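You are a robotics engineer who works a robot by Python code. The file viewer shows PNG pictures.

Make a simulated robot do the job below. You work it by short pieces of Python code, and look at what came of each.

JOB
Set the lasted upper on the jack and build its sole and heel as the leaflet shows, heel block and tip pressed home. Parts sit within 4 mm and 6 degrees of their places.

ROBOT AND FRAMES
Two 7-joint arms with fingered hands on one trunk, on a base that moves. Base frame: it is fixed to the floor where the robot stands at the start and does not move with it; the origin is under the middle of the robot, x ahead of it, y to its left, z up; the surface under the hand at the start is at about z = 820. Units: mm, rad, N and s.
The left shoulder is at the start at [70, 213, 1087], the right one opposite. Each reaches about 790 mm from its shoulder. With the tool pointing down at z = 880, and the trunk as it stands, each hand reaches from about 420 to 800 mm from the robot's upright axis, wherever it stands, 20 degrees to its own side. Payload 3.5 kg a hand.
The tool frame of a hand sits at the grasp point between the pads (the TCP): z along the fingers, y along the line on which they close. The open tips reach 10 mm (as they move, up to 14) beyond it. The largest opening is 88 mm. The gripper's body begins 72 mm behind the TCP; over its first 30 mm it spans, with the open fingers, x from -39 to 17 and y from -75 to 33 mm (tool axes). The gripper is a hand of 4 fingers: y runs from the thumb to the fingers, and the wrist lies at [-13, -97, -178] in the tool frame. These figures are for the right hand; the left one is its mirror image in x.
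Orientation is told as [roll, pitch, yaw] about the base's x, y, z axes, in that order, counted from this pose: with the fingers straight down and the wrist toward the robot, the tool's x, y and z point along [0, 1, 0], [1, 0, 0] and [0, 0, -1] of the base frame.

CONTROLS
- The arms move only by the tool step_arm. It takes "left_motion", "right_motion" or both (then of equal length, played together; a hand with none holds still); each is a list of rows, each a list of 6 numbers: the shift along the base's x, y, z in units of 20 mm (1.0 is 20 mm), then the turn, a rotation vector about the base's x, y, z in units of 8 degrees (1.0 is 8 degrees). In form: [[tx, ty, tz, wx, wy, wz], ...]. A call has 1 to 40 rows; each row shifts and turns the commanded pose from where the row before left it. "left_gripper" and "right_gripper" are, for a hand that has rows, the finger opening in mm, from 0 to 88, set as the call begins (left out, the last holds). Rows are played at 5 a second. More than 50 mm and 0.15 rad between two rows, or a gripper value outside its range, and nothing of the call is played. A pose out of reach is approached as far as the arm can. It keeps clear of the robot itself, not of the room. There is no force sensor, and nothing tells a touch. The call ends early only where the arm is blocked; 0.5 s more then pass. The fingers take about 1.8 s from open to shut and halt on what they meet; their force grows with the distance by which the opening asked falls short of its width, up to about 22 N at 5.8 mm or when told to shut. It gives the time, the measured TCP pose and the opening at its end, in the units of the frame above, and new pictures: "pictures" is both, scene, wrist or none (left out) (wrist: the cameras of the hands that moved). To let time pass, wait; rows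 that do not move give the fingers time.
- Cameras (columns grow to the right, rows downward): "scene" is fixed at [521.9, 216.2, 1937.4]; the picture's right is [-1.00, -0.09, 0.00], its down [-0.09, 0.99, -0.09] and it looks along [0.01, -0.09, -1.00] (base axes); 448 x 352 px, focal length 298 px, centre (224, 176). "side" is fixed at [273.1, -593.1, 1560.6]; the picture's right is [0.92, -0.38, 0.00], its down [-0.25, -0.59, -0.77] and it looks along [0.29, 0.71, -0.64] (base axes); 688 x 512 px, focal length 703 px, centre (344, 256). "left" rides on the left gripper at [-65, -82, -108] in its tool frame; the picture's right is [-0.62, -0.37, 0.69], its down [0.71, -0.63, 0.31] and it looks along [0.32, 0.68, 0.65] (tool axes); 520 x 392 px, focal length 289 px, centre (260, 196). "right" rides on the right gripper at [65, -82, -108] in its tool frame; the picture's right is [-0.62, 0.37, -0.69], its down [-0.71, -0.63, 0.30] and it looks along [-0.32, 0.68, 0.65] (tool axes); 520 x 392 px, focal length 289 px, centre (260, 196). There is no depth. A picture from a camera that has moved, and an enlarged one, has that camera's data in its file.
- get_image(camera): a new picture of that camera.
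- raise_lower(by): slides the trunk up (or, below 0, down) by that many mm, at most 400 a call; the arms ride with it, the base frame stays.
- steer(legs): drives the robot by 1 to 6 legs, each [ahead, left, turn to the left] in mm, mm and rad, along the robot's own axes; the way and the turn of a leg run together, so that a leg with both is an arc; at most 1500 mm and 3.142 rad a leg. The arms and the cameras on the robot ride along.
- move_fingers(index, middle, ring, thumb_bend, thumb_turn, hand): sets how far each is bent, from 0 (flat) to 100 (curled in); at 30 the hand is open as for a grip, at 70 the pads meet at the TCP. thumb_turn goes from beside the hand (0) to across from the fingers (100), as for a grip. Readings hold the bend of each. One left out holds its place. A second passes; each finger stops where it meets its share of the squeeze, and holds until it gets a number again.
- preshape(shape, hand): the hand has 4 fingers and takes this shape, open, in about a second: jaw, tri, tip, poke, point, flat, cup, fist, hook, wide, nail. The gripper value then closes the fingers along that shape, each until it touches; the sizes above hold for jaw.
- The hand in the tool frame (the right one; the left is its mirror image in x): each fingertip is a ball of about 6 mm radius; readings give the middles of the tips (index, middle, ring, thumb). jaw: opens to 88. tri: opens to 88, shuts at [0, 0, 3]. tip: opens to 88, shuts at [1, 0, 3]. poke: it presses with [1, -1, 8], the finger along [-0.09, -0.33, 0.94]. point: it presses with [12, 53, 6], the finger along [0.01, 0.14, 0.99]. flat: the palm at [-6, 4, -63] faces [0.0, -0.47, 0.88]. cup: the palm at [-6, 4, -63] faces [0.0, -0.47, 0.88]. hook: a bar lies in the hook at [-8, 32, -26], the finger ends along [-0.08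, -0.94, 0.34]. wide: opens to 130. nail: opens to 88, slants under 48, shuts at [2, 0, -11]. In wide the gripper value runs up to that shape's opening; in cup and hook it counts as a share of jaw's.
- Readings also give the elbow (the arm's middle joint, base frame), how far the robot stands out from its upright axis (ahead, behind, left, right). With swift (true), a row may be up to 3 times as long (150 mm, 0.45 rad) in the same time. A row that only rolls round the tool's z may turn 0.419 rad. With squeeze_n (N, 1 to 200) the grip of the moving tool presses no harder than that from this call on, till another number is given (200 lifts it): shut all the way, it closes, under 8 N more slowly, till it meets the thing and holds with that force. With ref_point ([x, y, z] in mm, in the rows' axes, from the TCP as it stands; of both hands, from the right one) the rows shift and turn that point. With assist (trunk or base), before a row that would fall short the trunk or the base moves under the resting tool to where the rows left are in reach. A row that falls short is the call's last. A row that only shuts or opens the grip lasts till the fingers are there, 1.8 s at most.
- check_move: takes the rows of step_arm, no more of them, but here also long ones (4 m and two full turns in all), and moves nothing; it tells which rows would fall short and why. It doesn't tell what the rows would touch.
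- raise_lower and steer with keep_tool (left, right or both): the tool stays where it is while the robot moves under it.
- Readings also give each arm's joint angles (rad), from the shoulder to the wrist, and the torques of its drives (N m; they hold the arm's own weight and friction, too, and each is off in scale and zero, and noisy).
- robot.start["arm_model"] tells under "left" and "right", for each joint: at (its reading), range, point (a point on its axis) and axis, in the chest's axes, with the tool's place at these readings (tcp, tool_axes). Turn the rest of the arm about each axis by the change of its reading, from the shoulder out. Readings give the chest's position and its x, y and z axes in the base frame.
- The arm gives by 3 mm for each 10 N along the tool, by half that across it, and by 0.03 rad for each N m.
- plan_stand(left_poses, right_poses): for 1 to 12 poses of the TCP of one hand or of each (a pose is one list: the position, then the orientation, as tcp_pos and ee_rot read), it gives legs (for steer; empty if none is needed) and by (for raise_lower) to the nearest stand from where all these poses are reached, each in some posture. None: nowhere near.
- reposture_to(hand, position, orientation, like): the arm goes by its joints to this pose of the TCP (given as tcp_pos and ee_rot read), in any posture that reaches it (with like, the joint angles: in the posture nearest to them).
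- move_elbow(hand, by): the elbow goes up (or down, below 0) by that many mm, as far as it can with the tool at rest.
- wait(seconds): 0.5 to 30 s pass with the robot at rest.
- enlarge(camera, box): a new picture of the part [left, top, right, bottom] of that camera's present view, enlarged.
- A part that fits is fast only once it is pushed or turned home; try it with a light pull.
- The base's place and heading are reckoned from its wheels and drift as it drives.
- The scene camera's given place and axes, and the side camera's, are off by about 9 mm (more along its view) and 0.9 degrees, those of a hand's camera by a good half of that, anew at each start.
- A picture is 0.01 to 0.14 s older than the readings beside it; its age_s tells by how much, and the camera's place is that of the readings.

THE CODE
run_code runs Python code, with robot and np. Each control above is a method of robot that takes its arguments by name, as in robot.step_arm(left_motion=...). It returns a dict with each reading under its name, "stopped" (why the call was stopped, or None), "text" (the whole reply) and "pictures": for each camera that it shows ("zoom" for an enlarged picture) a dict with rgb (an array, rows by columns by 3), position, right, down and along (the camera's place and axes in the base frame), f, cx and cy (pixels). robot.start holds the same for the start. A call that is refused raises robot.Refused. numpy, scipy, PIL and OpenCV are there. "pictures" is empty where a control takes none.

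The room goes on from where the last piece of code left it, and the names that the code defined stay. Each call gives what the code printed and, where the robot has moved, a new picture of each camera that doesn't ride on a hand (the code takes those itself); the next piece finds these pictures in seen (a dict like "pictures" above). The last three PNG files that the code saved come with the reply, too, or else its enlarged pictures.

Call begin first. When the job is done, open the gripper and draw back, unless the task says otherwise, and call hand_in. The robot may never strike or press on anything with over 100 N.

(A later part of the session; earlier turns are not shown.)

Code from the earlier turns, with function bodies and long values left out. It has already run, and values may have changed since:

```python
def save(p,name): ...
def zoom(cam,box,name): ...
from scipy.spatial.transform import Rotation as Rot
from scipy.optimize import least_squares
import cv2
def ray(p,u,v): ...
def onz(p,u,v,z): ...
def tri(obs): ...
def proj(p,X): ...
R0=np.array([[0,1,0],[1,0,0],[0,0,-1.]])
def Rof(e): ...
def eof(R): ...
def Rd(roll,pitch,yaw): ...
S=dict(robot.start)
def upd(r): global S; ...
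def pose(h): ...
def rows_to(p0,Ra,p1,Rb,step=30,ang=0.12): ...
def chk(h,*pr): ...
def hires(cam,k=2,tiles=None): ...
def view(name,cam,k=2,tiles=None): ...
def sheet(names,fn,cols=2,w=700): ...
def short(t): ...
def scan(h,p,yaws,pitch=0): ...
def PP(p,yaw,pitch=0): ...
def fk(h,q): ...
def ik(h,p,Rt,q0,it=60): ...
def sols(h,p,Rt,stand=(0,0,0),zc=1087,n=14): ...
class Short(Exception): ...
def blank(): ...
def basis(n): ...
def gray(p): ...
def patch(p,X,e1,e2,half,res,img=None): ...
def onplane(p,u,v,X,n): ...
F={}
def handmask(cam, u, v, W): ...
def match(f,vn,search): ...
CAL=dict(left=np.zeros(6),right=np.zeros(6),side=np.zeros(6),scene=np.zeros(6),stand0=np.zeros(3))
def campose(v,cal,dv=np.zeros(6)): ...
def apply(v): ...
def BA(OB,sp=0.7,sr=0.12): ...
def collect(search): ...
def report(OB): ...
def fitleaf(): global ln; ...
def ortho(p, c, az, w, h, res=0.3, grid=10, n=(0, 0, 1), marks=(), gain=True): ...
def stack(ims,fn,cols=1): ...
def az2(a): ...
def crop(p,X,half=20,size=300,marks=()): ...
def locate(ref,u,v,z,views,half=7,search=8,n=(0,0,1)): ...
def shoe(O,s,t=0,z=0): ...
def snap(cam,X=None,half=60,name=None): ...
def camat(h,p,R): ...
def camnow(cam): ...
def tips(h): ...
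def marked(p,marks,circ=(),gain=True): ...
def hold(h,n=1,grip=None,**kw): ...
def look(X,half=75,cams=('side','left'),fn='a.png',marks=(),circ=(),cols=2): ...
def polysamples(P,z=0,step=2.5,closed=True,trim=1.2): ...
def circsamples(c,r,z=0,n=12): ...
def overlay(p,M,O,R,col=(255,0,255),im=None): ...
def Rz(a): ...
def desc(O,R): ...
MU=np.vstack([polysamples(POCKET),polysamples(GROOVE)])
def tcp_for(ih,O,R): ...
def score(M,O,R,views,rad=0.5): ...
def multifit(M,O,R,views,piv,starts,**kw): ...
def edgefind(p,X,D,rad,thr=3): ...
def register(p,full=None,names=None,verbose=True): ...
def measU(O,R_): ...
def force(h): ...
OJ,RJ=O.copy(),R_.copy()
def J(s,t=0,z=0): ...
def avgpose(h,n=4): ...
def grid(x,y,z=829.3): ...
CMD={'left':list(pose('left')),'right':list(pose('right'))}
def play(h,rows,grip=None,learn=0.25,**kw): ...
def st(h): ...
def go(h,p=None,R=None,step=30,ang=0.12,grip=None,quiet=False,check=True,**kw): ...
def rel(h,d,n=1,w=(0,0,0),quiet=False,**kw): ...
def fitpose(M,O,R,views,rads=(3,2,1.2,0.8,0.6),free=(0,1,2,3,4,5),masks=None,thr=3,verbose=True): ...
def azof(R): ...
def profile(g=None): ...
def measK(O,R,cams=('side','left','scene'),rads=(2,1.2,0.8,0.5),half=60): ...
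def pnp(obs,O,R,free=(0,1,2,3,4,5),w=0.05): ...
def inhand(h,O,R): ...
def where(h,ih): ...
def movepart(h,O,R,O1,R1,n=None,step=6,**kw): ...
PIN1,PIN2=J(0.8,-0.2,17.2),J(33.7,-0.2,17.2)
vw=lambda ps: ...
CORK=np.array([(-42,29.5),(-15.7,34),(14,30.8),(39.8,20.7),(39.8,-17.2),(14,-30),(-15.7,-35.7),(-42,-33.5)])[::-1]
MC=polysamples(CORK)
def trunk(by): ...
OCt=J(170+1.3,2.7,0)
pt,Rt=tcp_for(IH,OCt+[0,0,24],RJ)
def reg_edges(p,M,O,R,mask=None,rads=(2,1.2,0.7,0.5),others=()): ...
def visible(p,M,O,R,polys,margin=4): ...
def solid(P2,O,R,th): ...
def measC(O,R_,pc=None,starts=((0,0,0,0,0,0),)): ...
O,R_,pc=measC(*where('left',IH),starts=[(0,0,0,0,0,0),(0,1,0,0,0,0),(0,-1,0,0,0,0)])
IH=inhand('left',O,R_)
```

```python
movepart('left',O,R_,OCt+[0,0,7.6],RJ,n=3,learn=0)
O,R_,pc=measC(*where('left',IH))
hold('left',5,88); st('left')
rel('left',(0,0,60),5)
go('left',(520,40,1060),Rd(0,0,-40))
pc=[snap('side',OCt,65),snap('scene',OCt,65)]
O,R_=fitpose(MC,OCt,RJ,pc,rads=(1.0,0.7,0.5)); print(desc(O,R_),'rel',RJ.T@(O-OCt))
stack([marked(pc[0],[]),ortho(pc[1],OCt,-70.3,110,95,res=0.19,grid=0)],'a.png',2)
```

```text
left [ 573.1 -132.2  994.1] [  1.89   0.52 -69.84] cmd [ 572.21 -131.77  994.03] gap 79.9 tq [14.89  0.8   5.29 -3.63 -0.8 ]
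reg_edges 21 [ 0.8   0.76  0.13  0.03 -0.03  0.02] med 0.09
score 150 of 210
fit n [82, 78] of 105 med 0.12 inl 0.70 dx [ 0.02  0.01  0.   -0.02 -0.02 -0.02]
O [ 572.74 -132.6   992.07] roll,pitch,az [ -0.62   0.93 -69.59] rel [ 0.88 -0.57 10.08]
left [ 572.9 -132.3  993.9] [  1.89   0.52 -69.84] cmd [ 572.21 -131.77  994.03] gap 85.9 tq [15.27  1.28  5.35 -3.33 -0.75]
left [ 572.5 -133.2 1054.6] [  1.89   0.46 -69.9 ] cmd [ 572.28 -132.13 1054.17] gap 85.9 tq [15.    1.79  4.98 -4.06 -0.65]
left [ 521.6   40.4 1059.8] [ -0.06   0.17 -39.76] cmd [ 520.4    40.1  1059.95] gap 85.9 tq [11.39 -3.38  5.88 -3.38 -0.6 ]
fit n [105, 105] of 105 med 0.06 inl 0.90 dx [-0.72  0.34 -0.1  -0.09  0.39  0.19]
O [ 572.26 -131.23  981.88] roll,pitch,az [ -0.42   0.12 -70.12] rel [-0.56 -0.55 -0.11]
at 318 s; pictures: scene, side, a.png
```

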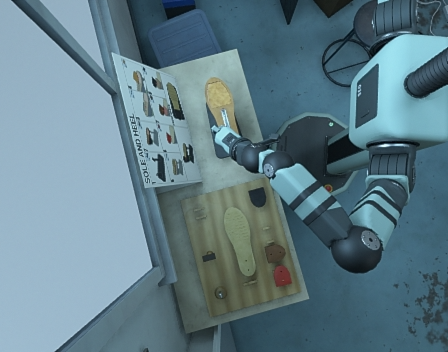

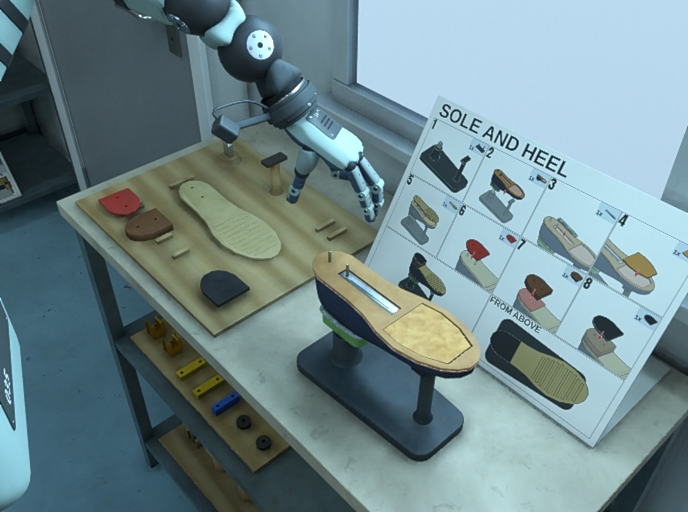

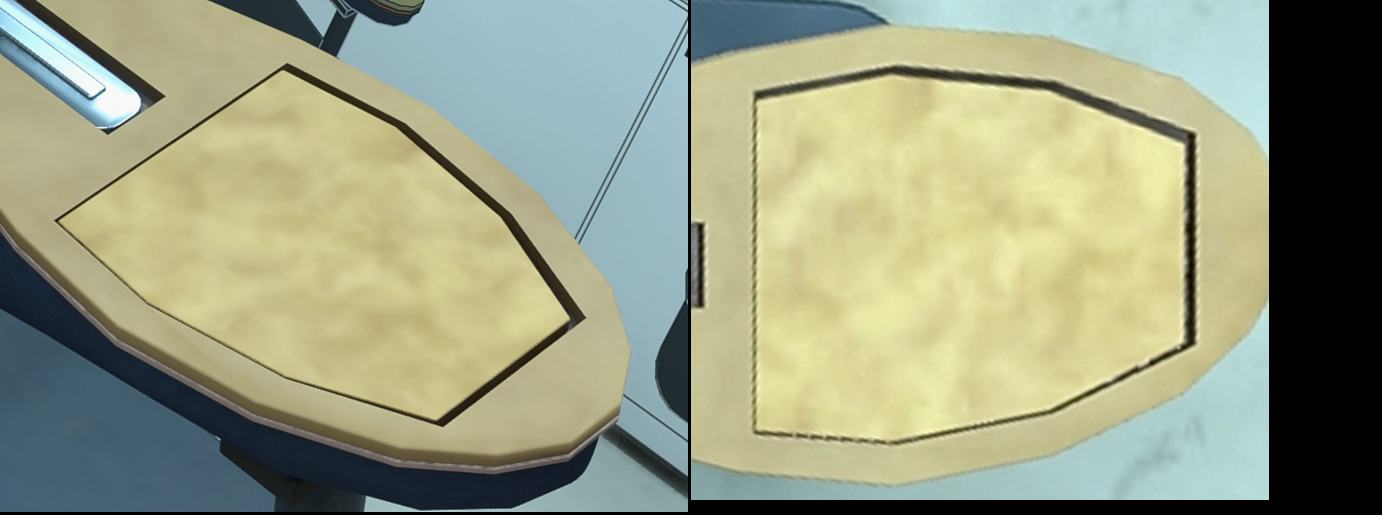

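```python
go('left',(500,120,1040),Rd(0,0,-10)); trunk(80)
h1,h2=F['sh1']['X'],F['sh2']['X']; ax=(h2-h1)/np.linalg.norm(h2-h1); print(ax,np.degrees(np.arctan2(ax[1],ax[0])),np.degrees(np.arcsin(ax[2])),np.linalg.norm(h2-h1))
RS=Rot.from_euler('xyz',[0,3.3,-70.5],degrees=True).as_matrix(); OS=h1.copy()
ims=[ortho(v,OS+RS@[105,0,0],-70.5,270,110,res=0.2,n=RS[:,2]) for v in ('SCENE','L2','SIDE')]
stack(ims,'a.png')
```

```text
left [ 500.2  122.4 1039.8] [ -0.11   0.   -10.08] cmd [ 500.05  120.6  1039.95] gap 85.9 tq [ 8.98 -4.54  5.09 -3.05 -0.53]
None [27.6, -98.2, 1242.3]
[ 0.32 -0.95 -0.06] -71.37962138253303 -3.361575889673879 33.05392084699806
at 321 s; pictures: scene, side, a.png
```

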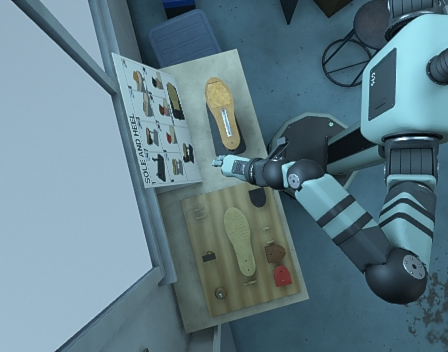

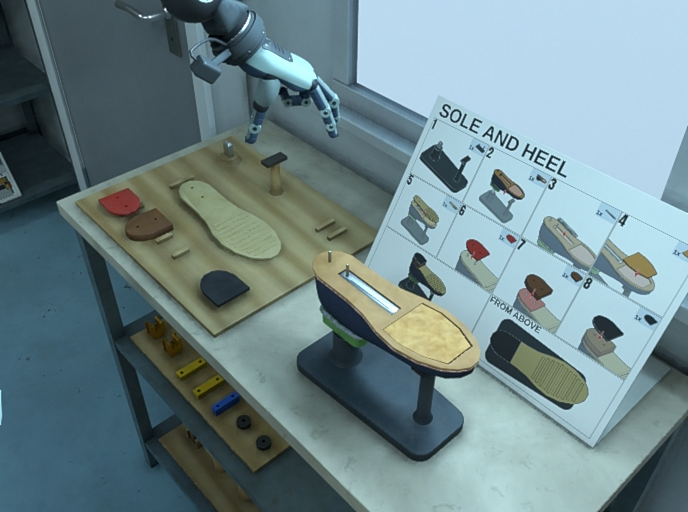

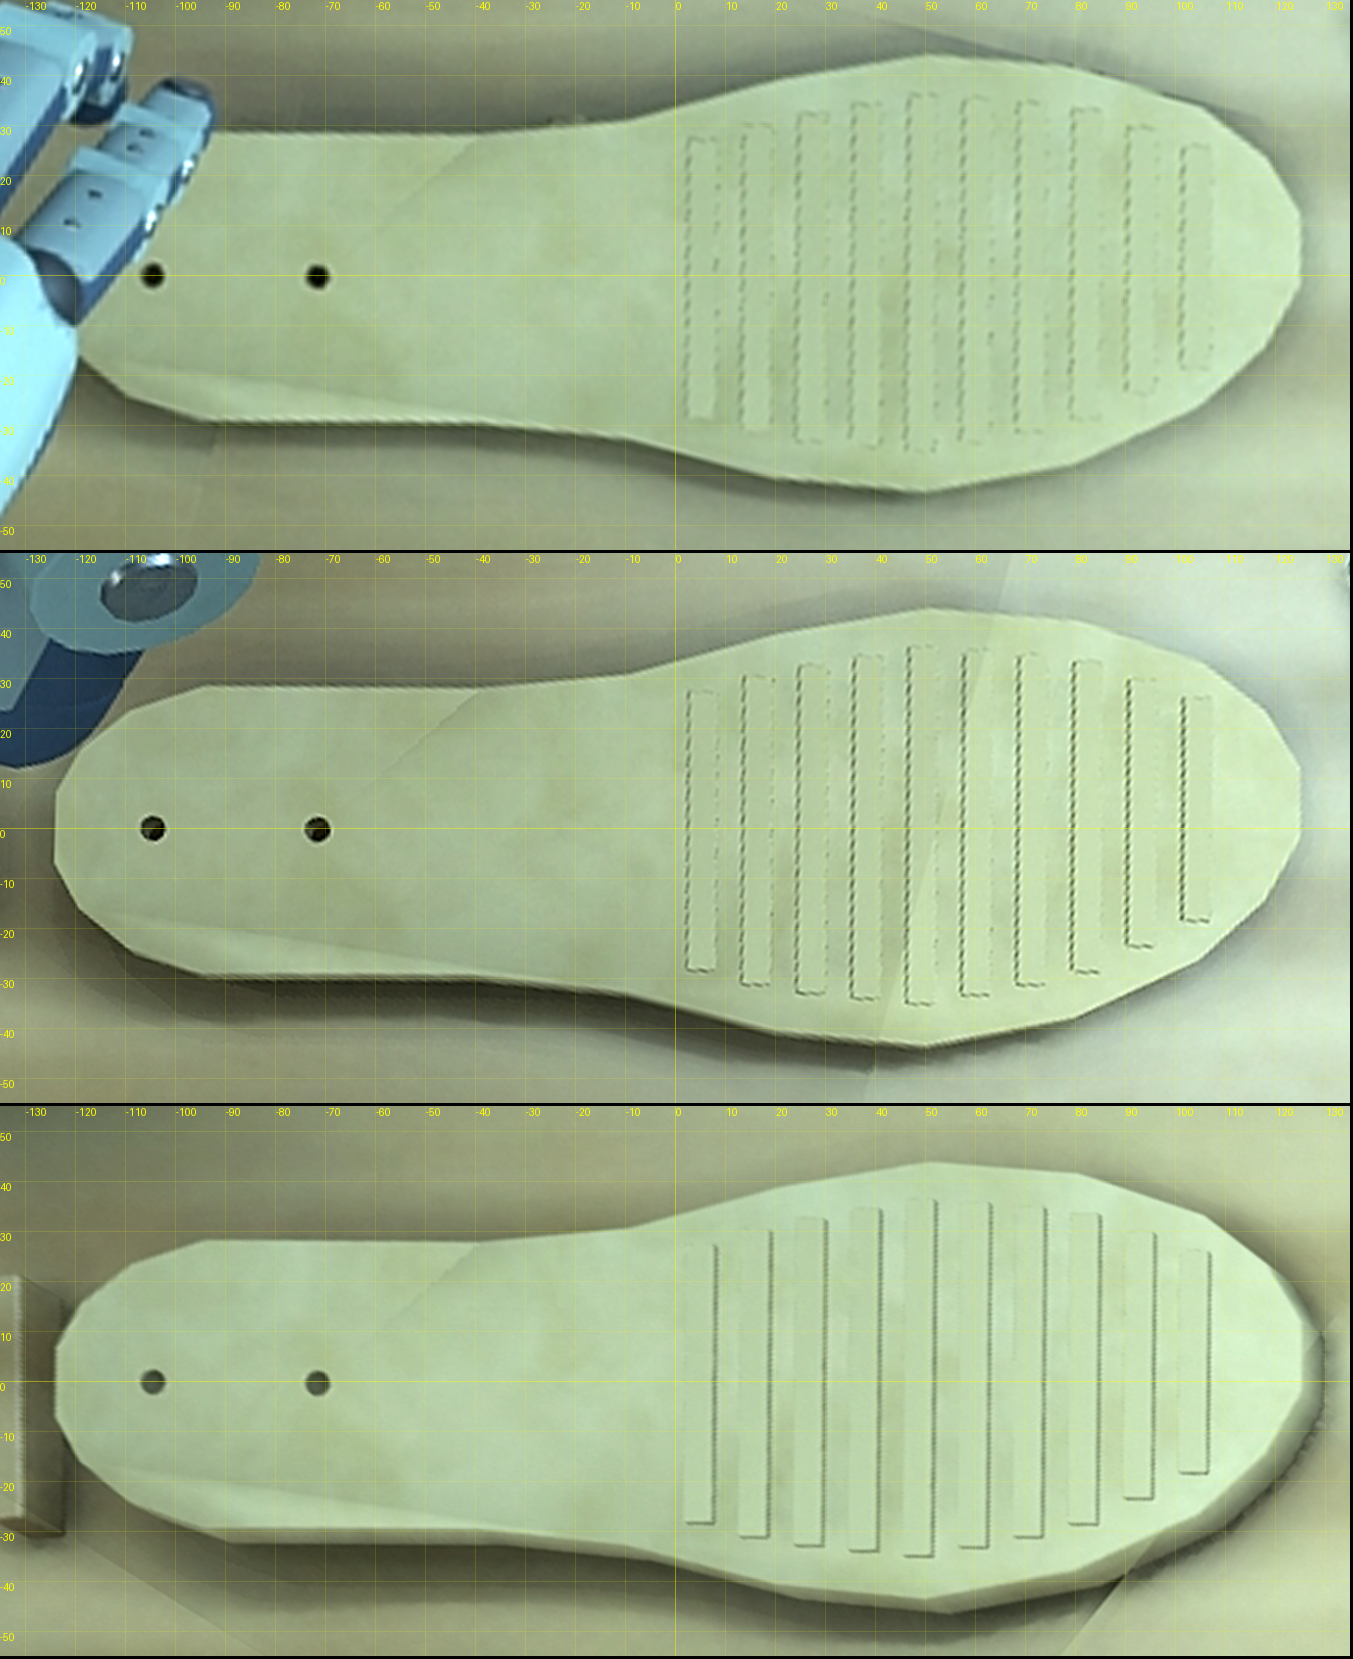

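```python
SOLE=np.array([(-124,7),(-119,15.6),(-109,23.4),(-94,28.4),(-40,27.8),(-9,30.8),(20.6,38.8),(51,44),(80.6,41.6),(105.6,33.2),(118.2,23.2),(125.2,11.8),(125,-1.4),(118,-14.6),(104.6,-26.6),(80,-38),(50.2,-43.2),(20,-40.6),(-10,-32.6),(-40,-29.6),(-94.4,-29.4),(-108.4,-25),(-119.4,-15.8),(-124.2,-6.4)])[::-1]+[104.5,0.1]
SOLE=(Rz(0.25)[:2,:2]@SOLE.T).T
def hole(c,r=2.5): return circsamples(c,r,n=20)*[1,1,1,-1,-1,1]
MS=np.vstack([polysamples(SOLE,step=4),hole((0,0)),hole((33,0))])
go('left',(470,200,1050),Rd(0,0,0))
upd(robot.preshape(shape='jaw',hand='left'))
cS=OS+RS@[105,0,0]
pc=[snap('side',cS,130),snap('scene',cS,170)]
OS,RS=fitpose(MS,OS+RS@[0.5,0,0],RS@Rz(-0.25),pc,rads=(1.5,1,0.7,0.5)); print(desc(OS,RS))
def toolR(Rp,roll=0,pitch=0,yaw=90):
    # tool across a part whose x axis is the long axis; roll>0: ring side down, pitch<0: thumb side down
    return Rp@Rz(yaw)@Rot.from_euler('xy',[-roll,pitch],degrees=True).as_matrix()@R0
Rg=toolR(RS,5.5,-1); pg=OS+RS@[92,-0.5,-2.25+4.0]; print(pg,np.degrees(eof(Rg)),(pg+Rg@np.array([[-5,37,3.3],[9,37,2.9],[23,37,0],[0,-37,2]]).T.T@np.eye(3) if False else np.array([RS.T@(pg+Rg@np.array(t)-OS) for t in [[-5,37,3.3],[9,37,2.9],[23,37,0],[0,-37,2]]])))
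go('left',pg+[0,0,110],Rg,grip=80); go('left',pg+[0,0,25],Rg,step=20); go('left',pg+[0,0,10],Rg,step=8); go('left',pg,Rg,step=5)
T=tips('left')
ps=look(pg,60,cams=('side','left'),circ=T)
```

```text
left [ 469.   199.7 1050.1] [ 0.34 -0.11  0.29] cmd [ 469.75  199.92 1050.03] gap 85.9 tq [ 7.88 -7.17  5.98 -1.81 -0.4 ]
fit n [180, 178] of 180 med 0.08 inl 0.87 dx [-0.42  0.86 -0.21  0.01  0.11 -0.08]
O [416.8  449.31 846.69] roll,pitch,az [ -0.11   3.35 -70.83]
[446.52 362.3  843.07] [-2.15 -0.89 19.11] [[ 97.29  36.54  -0.41]
 [ 83.32  36.56  -1.35]
 [ 69.11  36.53   0.19]
 [ 92.19 -37.46  -0.89]]
left [446.6 362.4 953.9] [-1.95 -1.15 19.25] cmd [446.54 362.32 953.27] gap 82.0 tq [  5.03 -10.32   6.67   1.08  -0.89]
left [446.5 360.7 867.2] [-2.12 -0.86 19.19] cmd [446.51 361.9  867.85] gap 82.0 tq [  5.01 -10.68   6.83   1.64  -0.92]
left [445.5 361.4 853.1] [-2.12 -0.97 19.19] cmd [446.26 362.07 853.07] gap 82.0 tq [  4.88 -10.81   6.76   1.78  -0.92]
left [446.7 361.7 844. ] [-2.06 -1.03 19.31] cmd [446.56 362.15 843.3 ] gap 82.0 tq [  4.93 -11.15   6.71   1.94  -0.9 ]
at 329 s; pictures: scene, side, a.png
```

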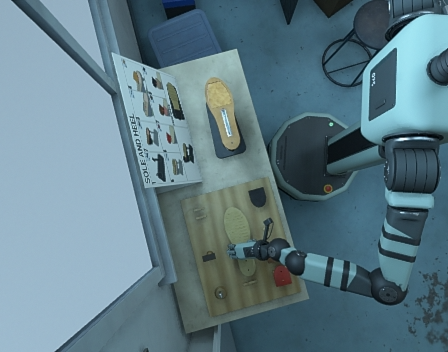

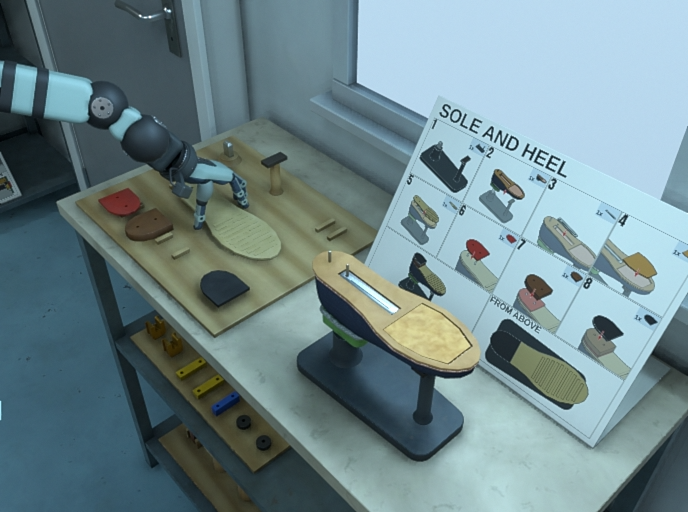

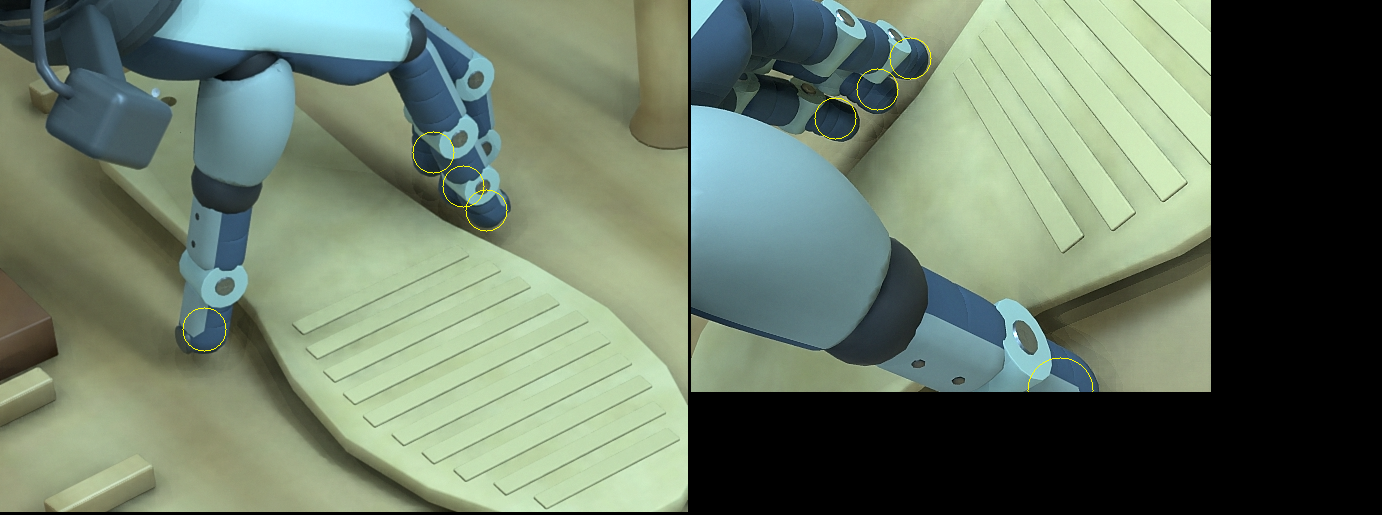

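```python
rel('left',(0,0,-1.2),2,learn=0)
hold('left',3,70); hold('left',5,0,squeeze_n=12); st('left'); print(S['left_fingertips'])
rel('left',(0,0,22),6); print(S['left_fingertips'])
def measS(O,R_,starts=((0,0,0,0,0,0),),reg=False):
    pc=[snap('side',O+R_@[105,0,0],130),snap('scene',O+R_@[105,0,0],170),snap('left')]
    if reg: register(pc[2])
    O,R_=multifit(MS,O,R_,pc,np.array([90,0,0.]),starts,rads=(2,1.2,0.7,0.5)); print(desc(O,R_))
    return O,R_,pc
O,R_,pc=measS(OS+[0,0,22],RS,[(0,0,0,0,a,0) for a in(-1.5,0,1.5,3,4.5)])
stack([overlay(q,MS,O,R_) for q in (pc[0],pc[2])],'a.png',2)
```

```text
left [447.  361.2 842.3] [-2.01 -0.97 19.08] cmd [446.56 362.15 842.1 ] gap 82.0 tq [  5.71 -10.27   6.17   1.41  -0.91]
left [447.2 361.3 842.3] [-2.01 -0.97 19.08] cmd [446.56 362.15 842.1 ] gap 58.7 tq [  4.8  -10.63   6.09   1.78  -0.59]
[[-5.0, 35.7, 2.6], [9.0, 35.8, 3.0], [23.1, 36.5, -0.1], [0.0, -35.8, 2.1]]
left [446.5 362.  864.5] [-2.06 -0.92 19.25] cmd [446.55 362.11 864.2 ] gap 58.7 tq [  5.31 -10.96   7.06   1.72  -0.92]
[[-5.0, 35.7, 2.6], [9.8, 34.6, 2.9], [23.2, 35.3, 0.0], [0.0, -35.8, 2.1]]
score 410 of 540
fit n [138, 170, 114] of 180 med 0.14 inl 0.74 dx [-0.  0. -0. -0.  0.  0.]
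O [417.07 447.33 871.61] roll,pitch,az [ -0.07   5.28 -70.73]
at 335 s; pictures: scene, side, a.png
```

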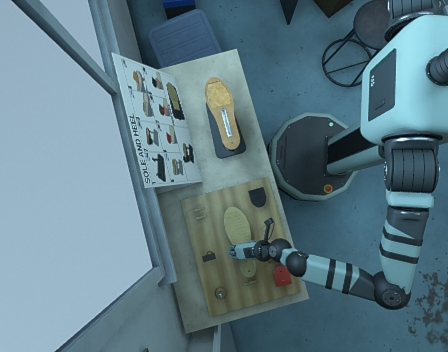

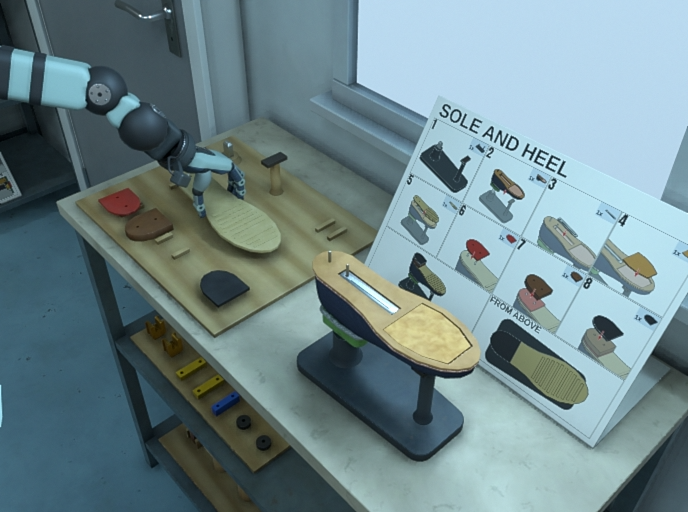

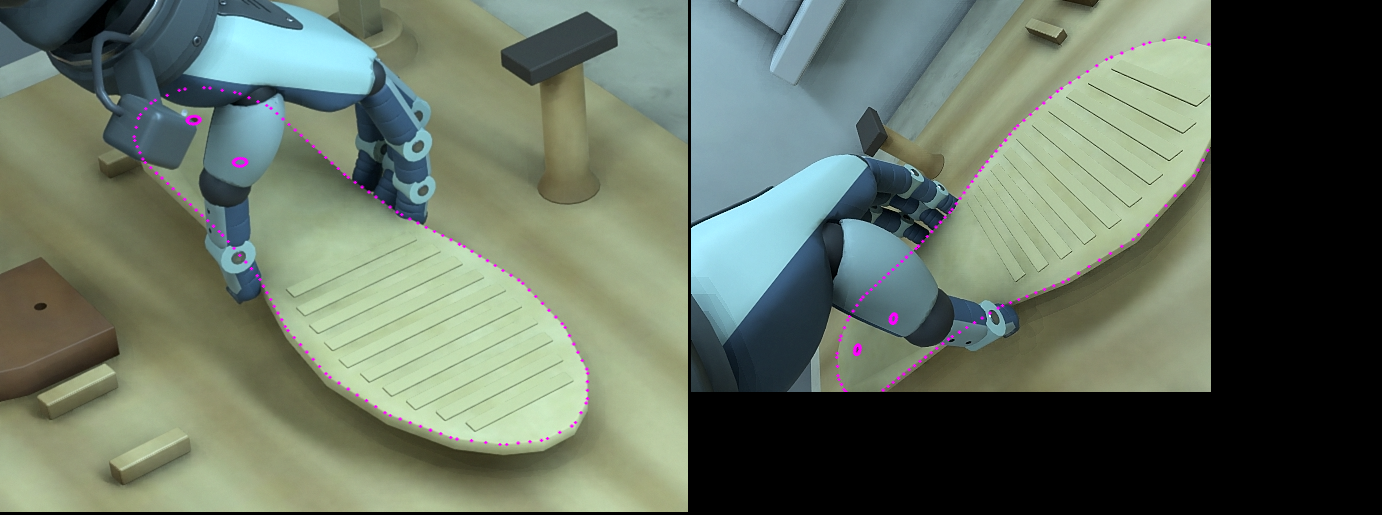

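```python
upd(robot.wait(seconds=3)); print(S['left_fingertips'])
O,R_,pc=measS(O,R_,[(0,0,0,0,a,0) for a in(0,1)]); IH=inhand('left',O,R_)
OSt=J(0.8,-0.2,4.5)
pt,Rt=tcp_for(IH,OSt+[0,0,30],RJ); print(pt,np.degrees(eof(Rt)))
print(short(chk('left',((446,350,1030),Rt),((480,130,1035),Rt),(pt+[0,0,15],Rt),(pt-[0,0,30],Rt))['text']))
blank()
```

```text
[[-5.0, 35.7, 2.6], [9.8, 34.6, 2.9], [23.2, 35.3, 0.0], [0.0, -35.8, 2.1]]
score 407 of 540
fit n [132, 169, 114] of 180 med 0.14 inl 0.70 dx [-0.  0.  0.  0. -0.  0.]
O [416.42 447.28 872.01] roll,pitch,az [ -0.09   5.33 -70.4 ]
[ 543.17  -57.46 1017.2 ] [-7.37 -1.03 19.37]
ok
at 338 s; pictures: scene, side, z.png
```

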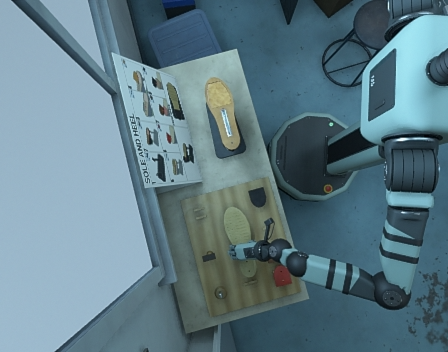

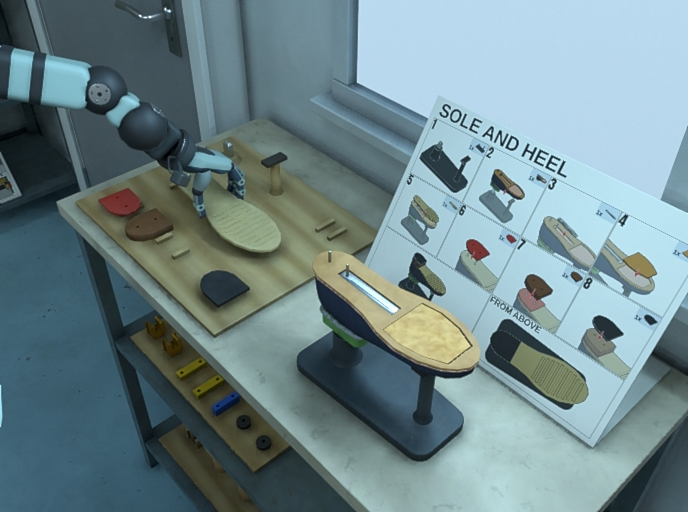

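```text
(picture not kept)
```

```python
def path(h,pts,step=14,ang=0.06,**kw):
    """one smooth run through several poses, eased at both ends"""
    P=[CMD[h]]+[(np.array(p,float),R) for p,R in pts]
    L=[max(np.linalg.norm(b[0]-a[0])/step,np.linalg.norm(Rot.from_matrix(b[1]@a[1].T).as_rotvec())/ang,1e-6) for a,b in zip(P,P[1:])]
    cum=np.r_[0,np.cumsum(L)]; n=int(np.ceil(cum[-1]))+4
    w=np.minimum(1,np.minimum(np.arange(1,n+1),np.arange(n,0,-1))/4); u=np.r_[0,np.cumsum(w)]/w.sum()*cum[-1]
    Q=[]
    for x in u:
        i=min(np.searchsorted(cum,x,side='right')-1,len(L)-1); f=(x-cum[i])/L[i]; a,b=P[i],P[i+1]
        Q.append((a[0]+f*(b[0]-a[0]),Rot.from_rotvec(f*Rot.from_matrix(b[1]@a[1].T).as_rotvec()).as_matrix()@a[1]))
    rows=[list(map(float,np.r_[(b[0]-a[0])/20,Rot.from_matrix(b[1]@a[1].T).as_rotvec(degrees=True)/8])) for a,b in zip(Q,Q[1:])]
    for i in range(0,len(rows),40):
        t=robot.check_move(**{h+'_motion':rows[i:i+40]})['text']
        if 'every row' not in t.split('\n')[0]: raise Short(short(t))
        r=play(h,rows[i:i+40],**kw)
        if r['stopped']: break
    st(h)
path('left',[((446,355,960),Rt),((446,330,1035),Rt)])
print(S['left_fingertips'])
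path('left',[((480,130,1040),Rt),(pt+[0,0,20],Rt),(pt+[0,0,5],Rt)])
print(S['left_fingertips'])
O,R_,pc=measS(*where('left',IH),[(0,b,0,0,a,0) for a in(-1,0,1,2.5) for b in (0,2)],reg=True); IH=inhand('left',O,R_); print(RJ.T@(O-OSt))
stack([overlay(q,MS,O,R_) for q in pc],'a.png',2)
```

```text
left [ 446.   329.1 1036.5] [-7.28 -0.92 19.19] cmd [ 446.    329.77 1035.38] gap 58.7 tq [ 5.91 -9.75  6.57  0.26 -0.99]
[[-5.0, 35.7, 2.6], [9.8, 34.6, 2.9], [23.2, 35.3, 0.0], [0.0, -35.8, 2.1]]
left [ 543.2  -57.4 1021.8] [-7.28 -0.92 19.19] cmd [ 543.17  -57.45 1022.1 ] gap 58.7 tq [14.42  2.18  4.83 -2.26  0.18]
[[-5.0, 35.7, 2.6], [9.8, 34.6, 2.9], [23.2, 35.3, 0.0], [0.0, -35.8, 2.1]]
register 37 [ 0.28  1.19  0.13  0.14  0.01 -0.03] med 0.15191244393750683
score 419 of 540
fit n [151, 166, 120] of 180 med 0.12 inl 0.78 dx [-0.    0.    0.   -0.    0.01  0.  ]
O [ 514.17   29.59 1022.6 ] roll,pitch,az [ -0.21   1.33 -70.67]
[-1.1   1.84 35.9 ]
at 349 s; pictures: scene, side, a.png
```

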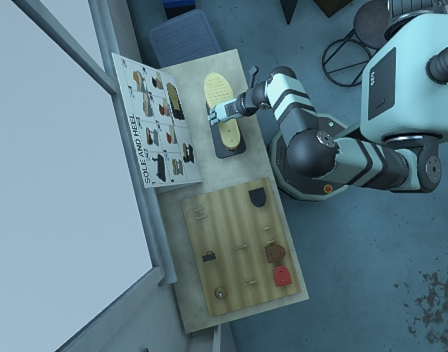

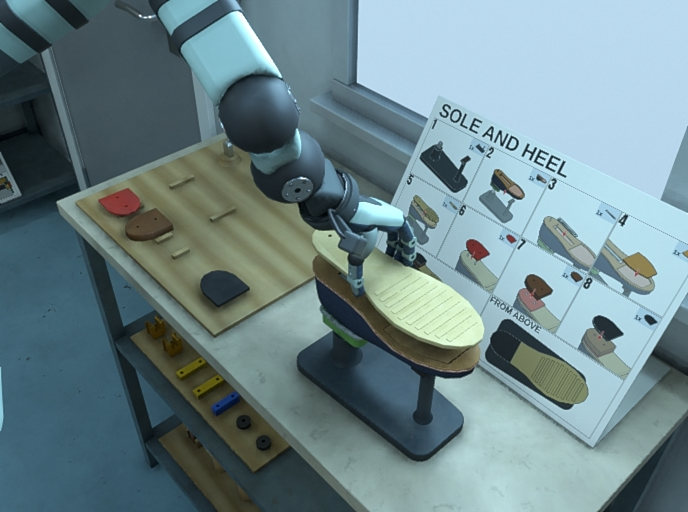

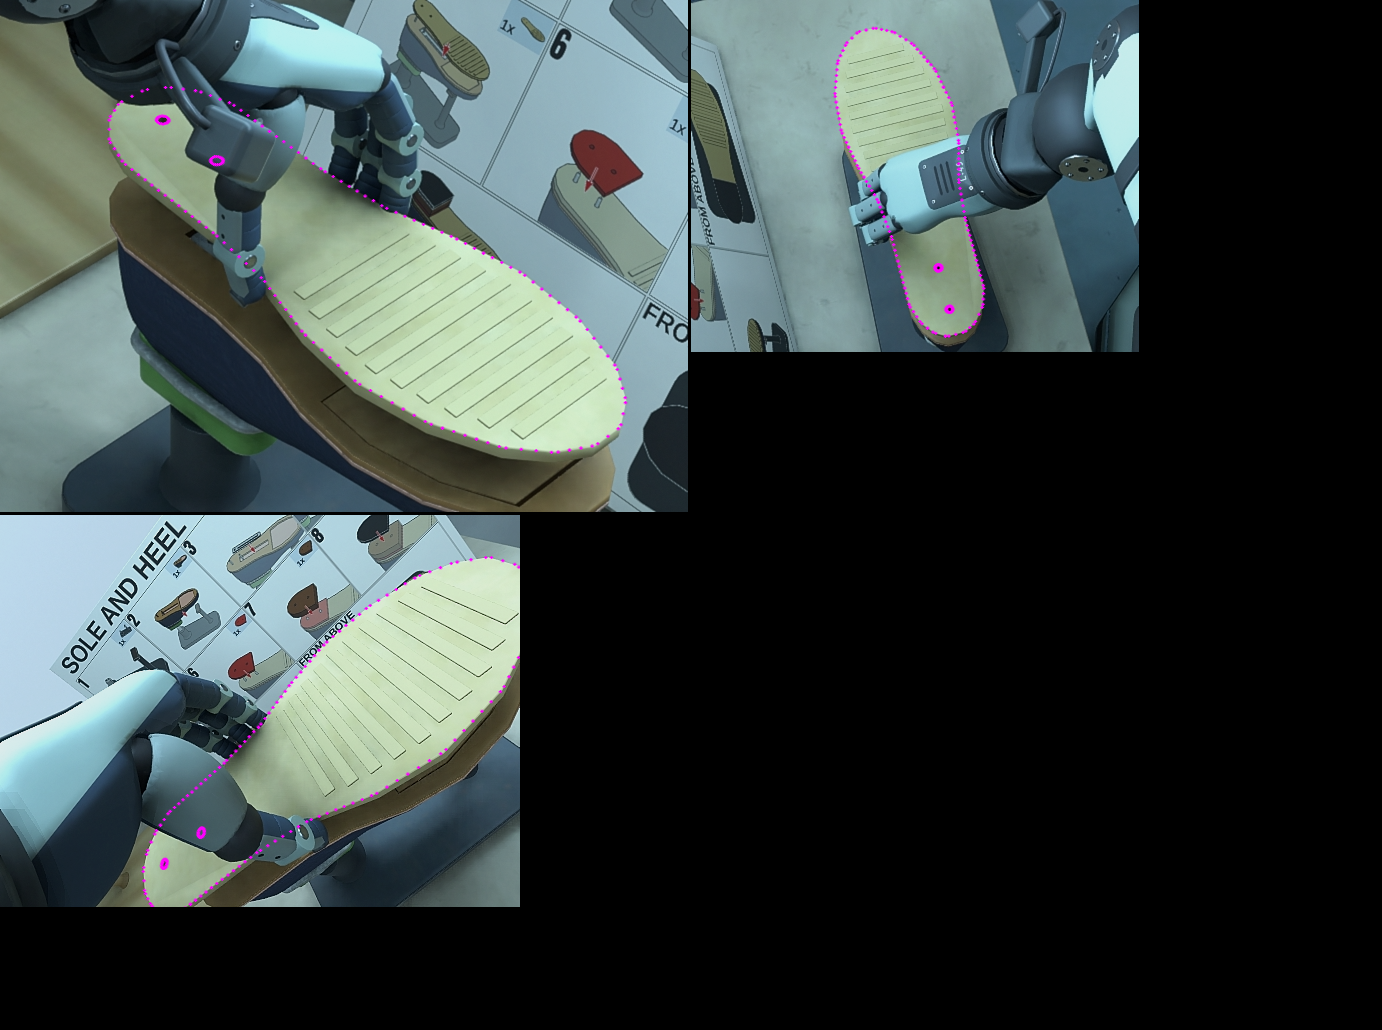

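```python
def measS2(O,R_):
    pc=[snap('side',O+R_@[105,0,0],130),snap('scene',O+R_@[105,0,0],170),snap('left'),snap('scene',O+R_@[16,0,0],40),snap('side',O+R_@[10,0,0],40)]
    register(pc[2],verbose=False)
    O,R_=fitpose(MS,O,R_,pc,rads=(2,1.2,0.7,0.5)); print(desc(O,R_),'h1',RJ.T@(O-OSt),'h2',RJ.T@(O+R_@[33,0,0]-OSt)-[33,0,0],'toe',RJ.T@(O+R_@[229,0,0]-OSt)-[229,0,0])
    return O,R_,pc
def showholes(O,R_,pc,M):
    a=crop(pc[3],O+R_@[16,0,0],26,520)[1]; b=crop(pc[4],O+R_@[10,0,0],32,520)[1]
    up=lambda P:np.r_[P[:2],O[2]]
    stack([overlay(q,M,O,R_,col=(0,255,0),im=marked(q,[up(PIN1),up(PIN2)])) for q in (a,b)],'a.png',2)
movepart('left',O,R_,OSt+[0,0,21],RJ,n=6,learn=0)
O,R_,pc=measS2(*where('left',IH)); IH=inhand('left',O,R_)
showholes(O,R_,pc,MS)
```

```text
left [ 542.4  -58.8 1010.6] [-8.59 -1.38 19.77] cmd [ 542.34  -58.87 1009.21] gap 58.7 tq [13.69  1.31  4.78 -2.64  0.16]
fit n [150, 163, 119, 99, 62] of 180 med 0.16 inl 0.74 dx [ 0.31  0.2   0.91 -0.11 -0.03  0.14]
O [ 512.9    28.09 1008.45] roll,pitch,az [ -0.03  -0.04 -70.17] h1 [-0.1   0.15 21.75] h2 [-0.11  0.23 21.81] toe [-0.11  0.7  22.19]
at 351 s; pictures: scene, side, a.png
```

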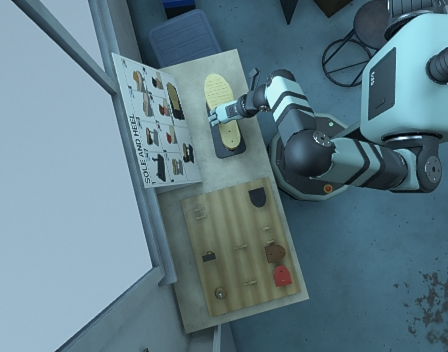

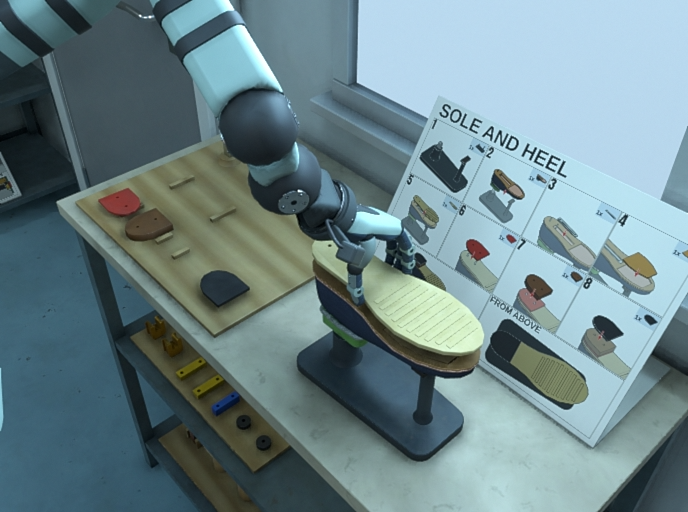

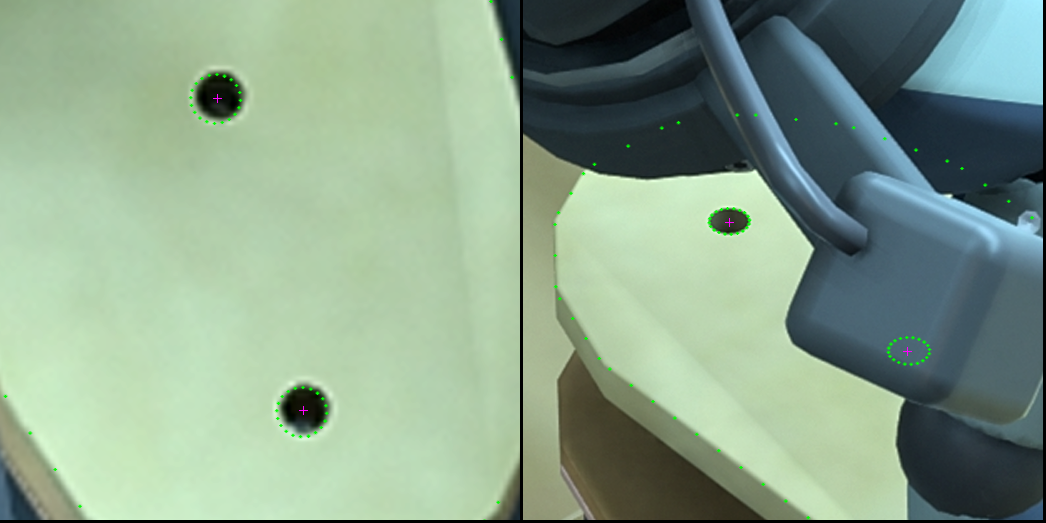

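```python
rel('left',(0,0,-12),8,learn=0)
O,R_,pc=measS2(*where('left',IH)); IH=inhand('left',O,R_)
showholes(O,R_,pc,MS)
```

```text
left [541.6 -58.7 997.4] [-8.54 -1.38 19.77] cmd [542.34 -58.87 997.21] gap 58.7 tq [13.61  1.18  4.81 -2.53  0.21]
fit n [143, 167, 118, 98, 58] of 180 med 0.14 inl 0.80 dx [-0.18  0.34 -0.21  0.43 -0.05  0.14]
O [512.52  28.36 996.82] roll,pitch,az [  0.16   0.35 -70.02] h1 [-0.47 -0.11 10.12] h2 [-0.47  0.05  9.96] toe [-0.47  1.01  9.01]
at 353 s; pictures: scene, side, a.png
```

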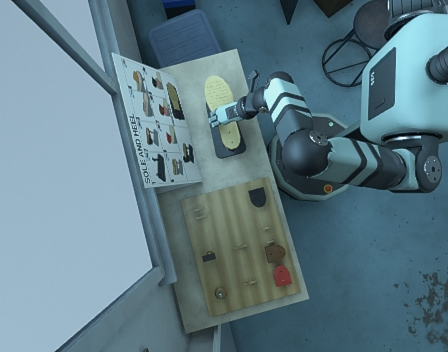

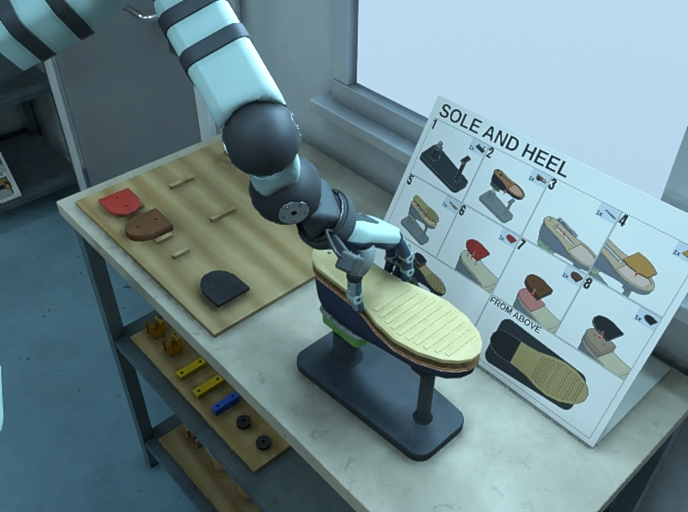

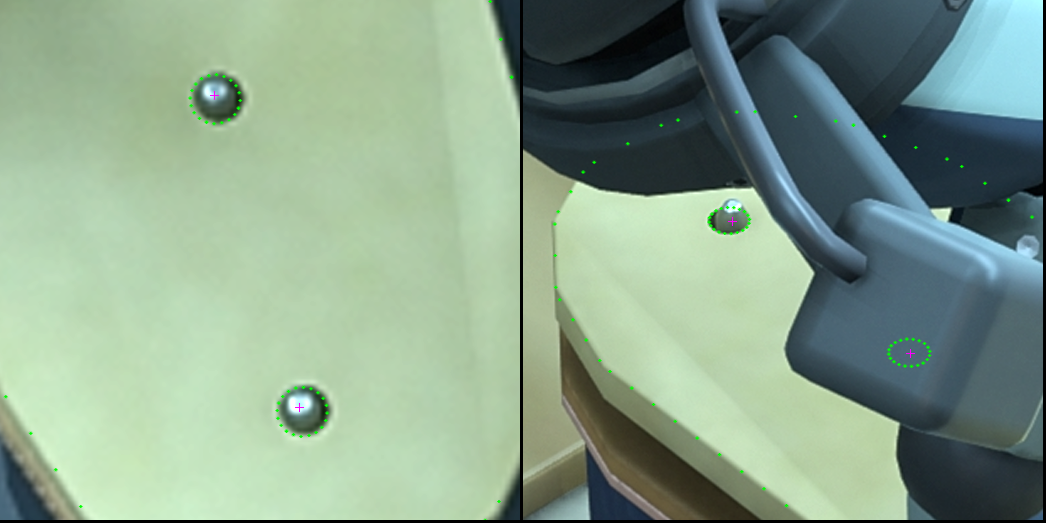

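```python
movepart('left',O,R_,OSt+[0,0,1.0],RJ,n=7,learn=0)
O,R_,pc=measS2(*where('left',IH))
if (O-OSt)[2]>1.2: rel('left',(0,0,-((O-OSt)[2]-0.7)),2,learn=0)
hold('left',2,64); hold('left',4,84); st('left')
rel('left',(0,0,60),5)
go('left',(480,150,1060),Rd(0,0,-20))
pc=[snap('side',J(105,0,4),130),snap('scene',J(105,0,4),170),snap('scene',J(16,0,4),40),snap('side',J(10,0,4),40)]
O,R_=fitpose(MS,OSt,RJ,pc,rads=(1.5,1,0.7,0.5)); print(desc(O,R_),'h1',RJ.T@(O-OSt),'toe',RJ.T@(O+R_@[229,0,0]-OSt)-[229,0,0])
OSf,RSf=O.copy(),R_.copy()
stack([marked(pc[0],[]),marked(pc[3],[PIN1,PIN2])],'a.png',2)
```

```text
left [542.8 -58.7 990.7] [-8.88 -1.2  19.19] cmd [542.17 -59.41 988.54] gap 58.5 tq [13.89  1.11  4.9  -2.17  0.1 ]
fit n [144, 166, 118, 96, 54] of 180 med 0.16 inl 0.73 dx [ 0.5  -0.09  0.99  0.32  0.16 -0.18]
O [513.54  27.97 989.21] roll,pitch,az [ -0.06   0.42 -70.49] h1 [0.25 0.71 2.51] h2 [0.25 0.61 2.31] toe [ 0.24 -0.01  1.11]
left [541.9 -60.4 989.9] [-8.77 -1.32 19.31] cmd [542.17 -59.41 986.73] gap 58.6 tq [12.64  1.03  4.5  -1.88 -0.14]
left [542.1 -59.2 988.1] [-8.94 -1.2  19.31] cmd [542.17 -59.41 986.73] gap 83.4 tq [13.73  1.46  4.65 -2.02  0.21]
left [ 542.3  -58.6 1047.9] [-8.82 -1.2  19.31] cmd [ 542.2   -59.2  1047.02] gap 83.4 tq [13.16  1.93  4.8  -2.78  0.18]
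left [ 479.9  148.8 1061.2] [  0.    -0.11 -19.82] cmd [ 479.98  149.7  1060.3 ] gap 83.4 tq [ 8.84 -6.04  6.38 -1.52 -0.61]
fit n [179, 178, 111, 97] of 180 med 0.11 inl 0.80 dx [ 0.07 -0.21  1.61  0.12  0.14 -0.01]
O [512.86  27.76 988.54] roll,pitch,az [ -0.11   0.23 -70.31] h1 [0.22 0.01 1.84] toe [ 0.22 -0.03  1.22]
at 362 s; pictures: scene, side, a.png
```

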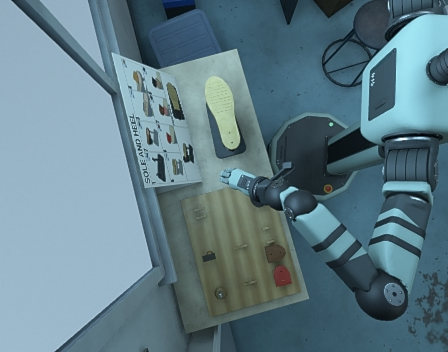

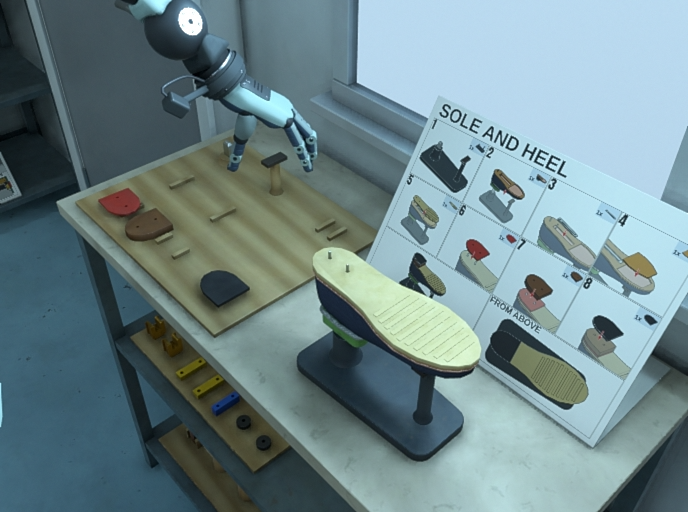

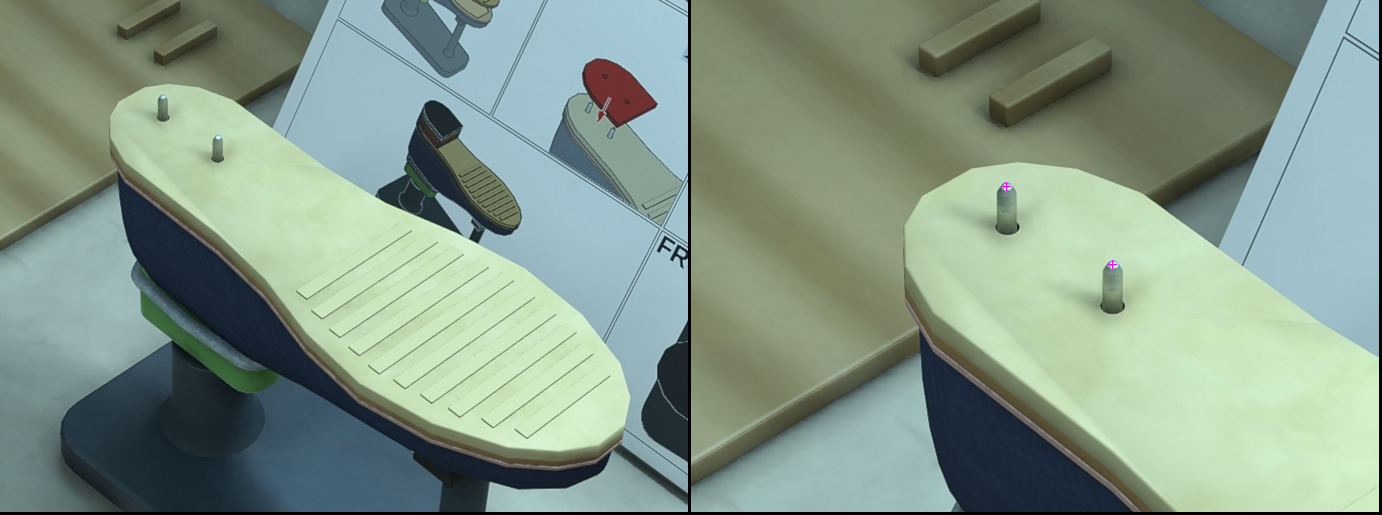

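```python
go('left',(430,330,1000),Rd(0,20,-45))
cR=np.array([296,458,841.3]); cB=np.array([322,383,842.1]); cT=np.array([402,190,838.5])
lv=hires('left',2); lv['stand']=1; apply(lv)
pr=[snap('scene',cR,50),snap('side',cR,55),lv]; pb=[snap('scene',cB,50),snap('side',cB,55),lv]; pT=[snap('scene',cT,50),snap('side',cT,55),lv]
ims=[ortho(q,cR,111,84,76,res=0.18) for q in pr]+[ortho(q,cB,18,84,76,res=0.18) for q in pb]+[ortho(q,cT,-70,84,76,res=0.18) for q in pT]
stack(ims,'a.png',3)
```

```text
left [ 430.1  331.2 1001.2] [ -0.11  20.   -45.21] cmd [ 430.02  330.3  1000.3 ] gap 83.4 tq [ 8.28 -8.89  6.63 -1.16 -0.44]
at 364 s; pictures: scene, side, a.png
```

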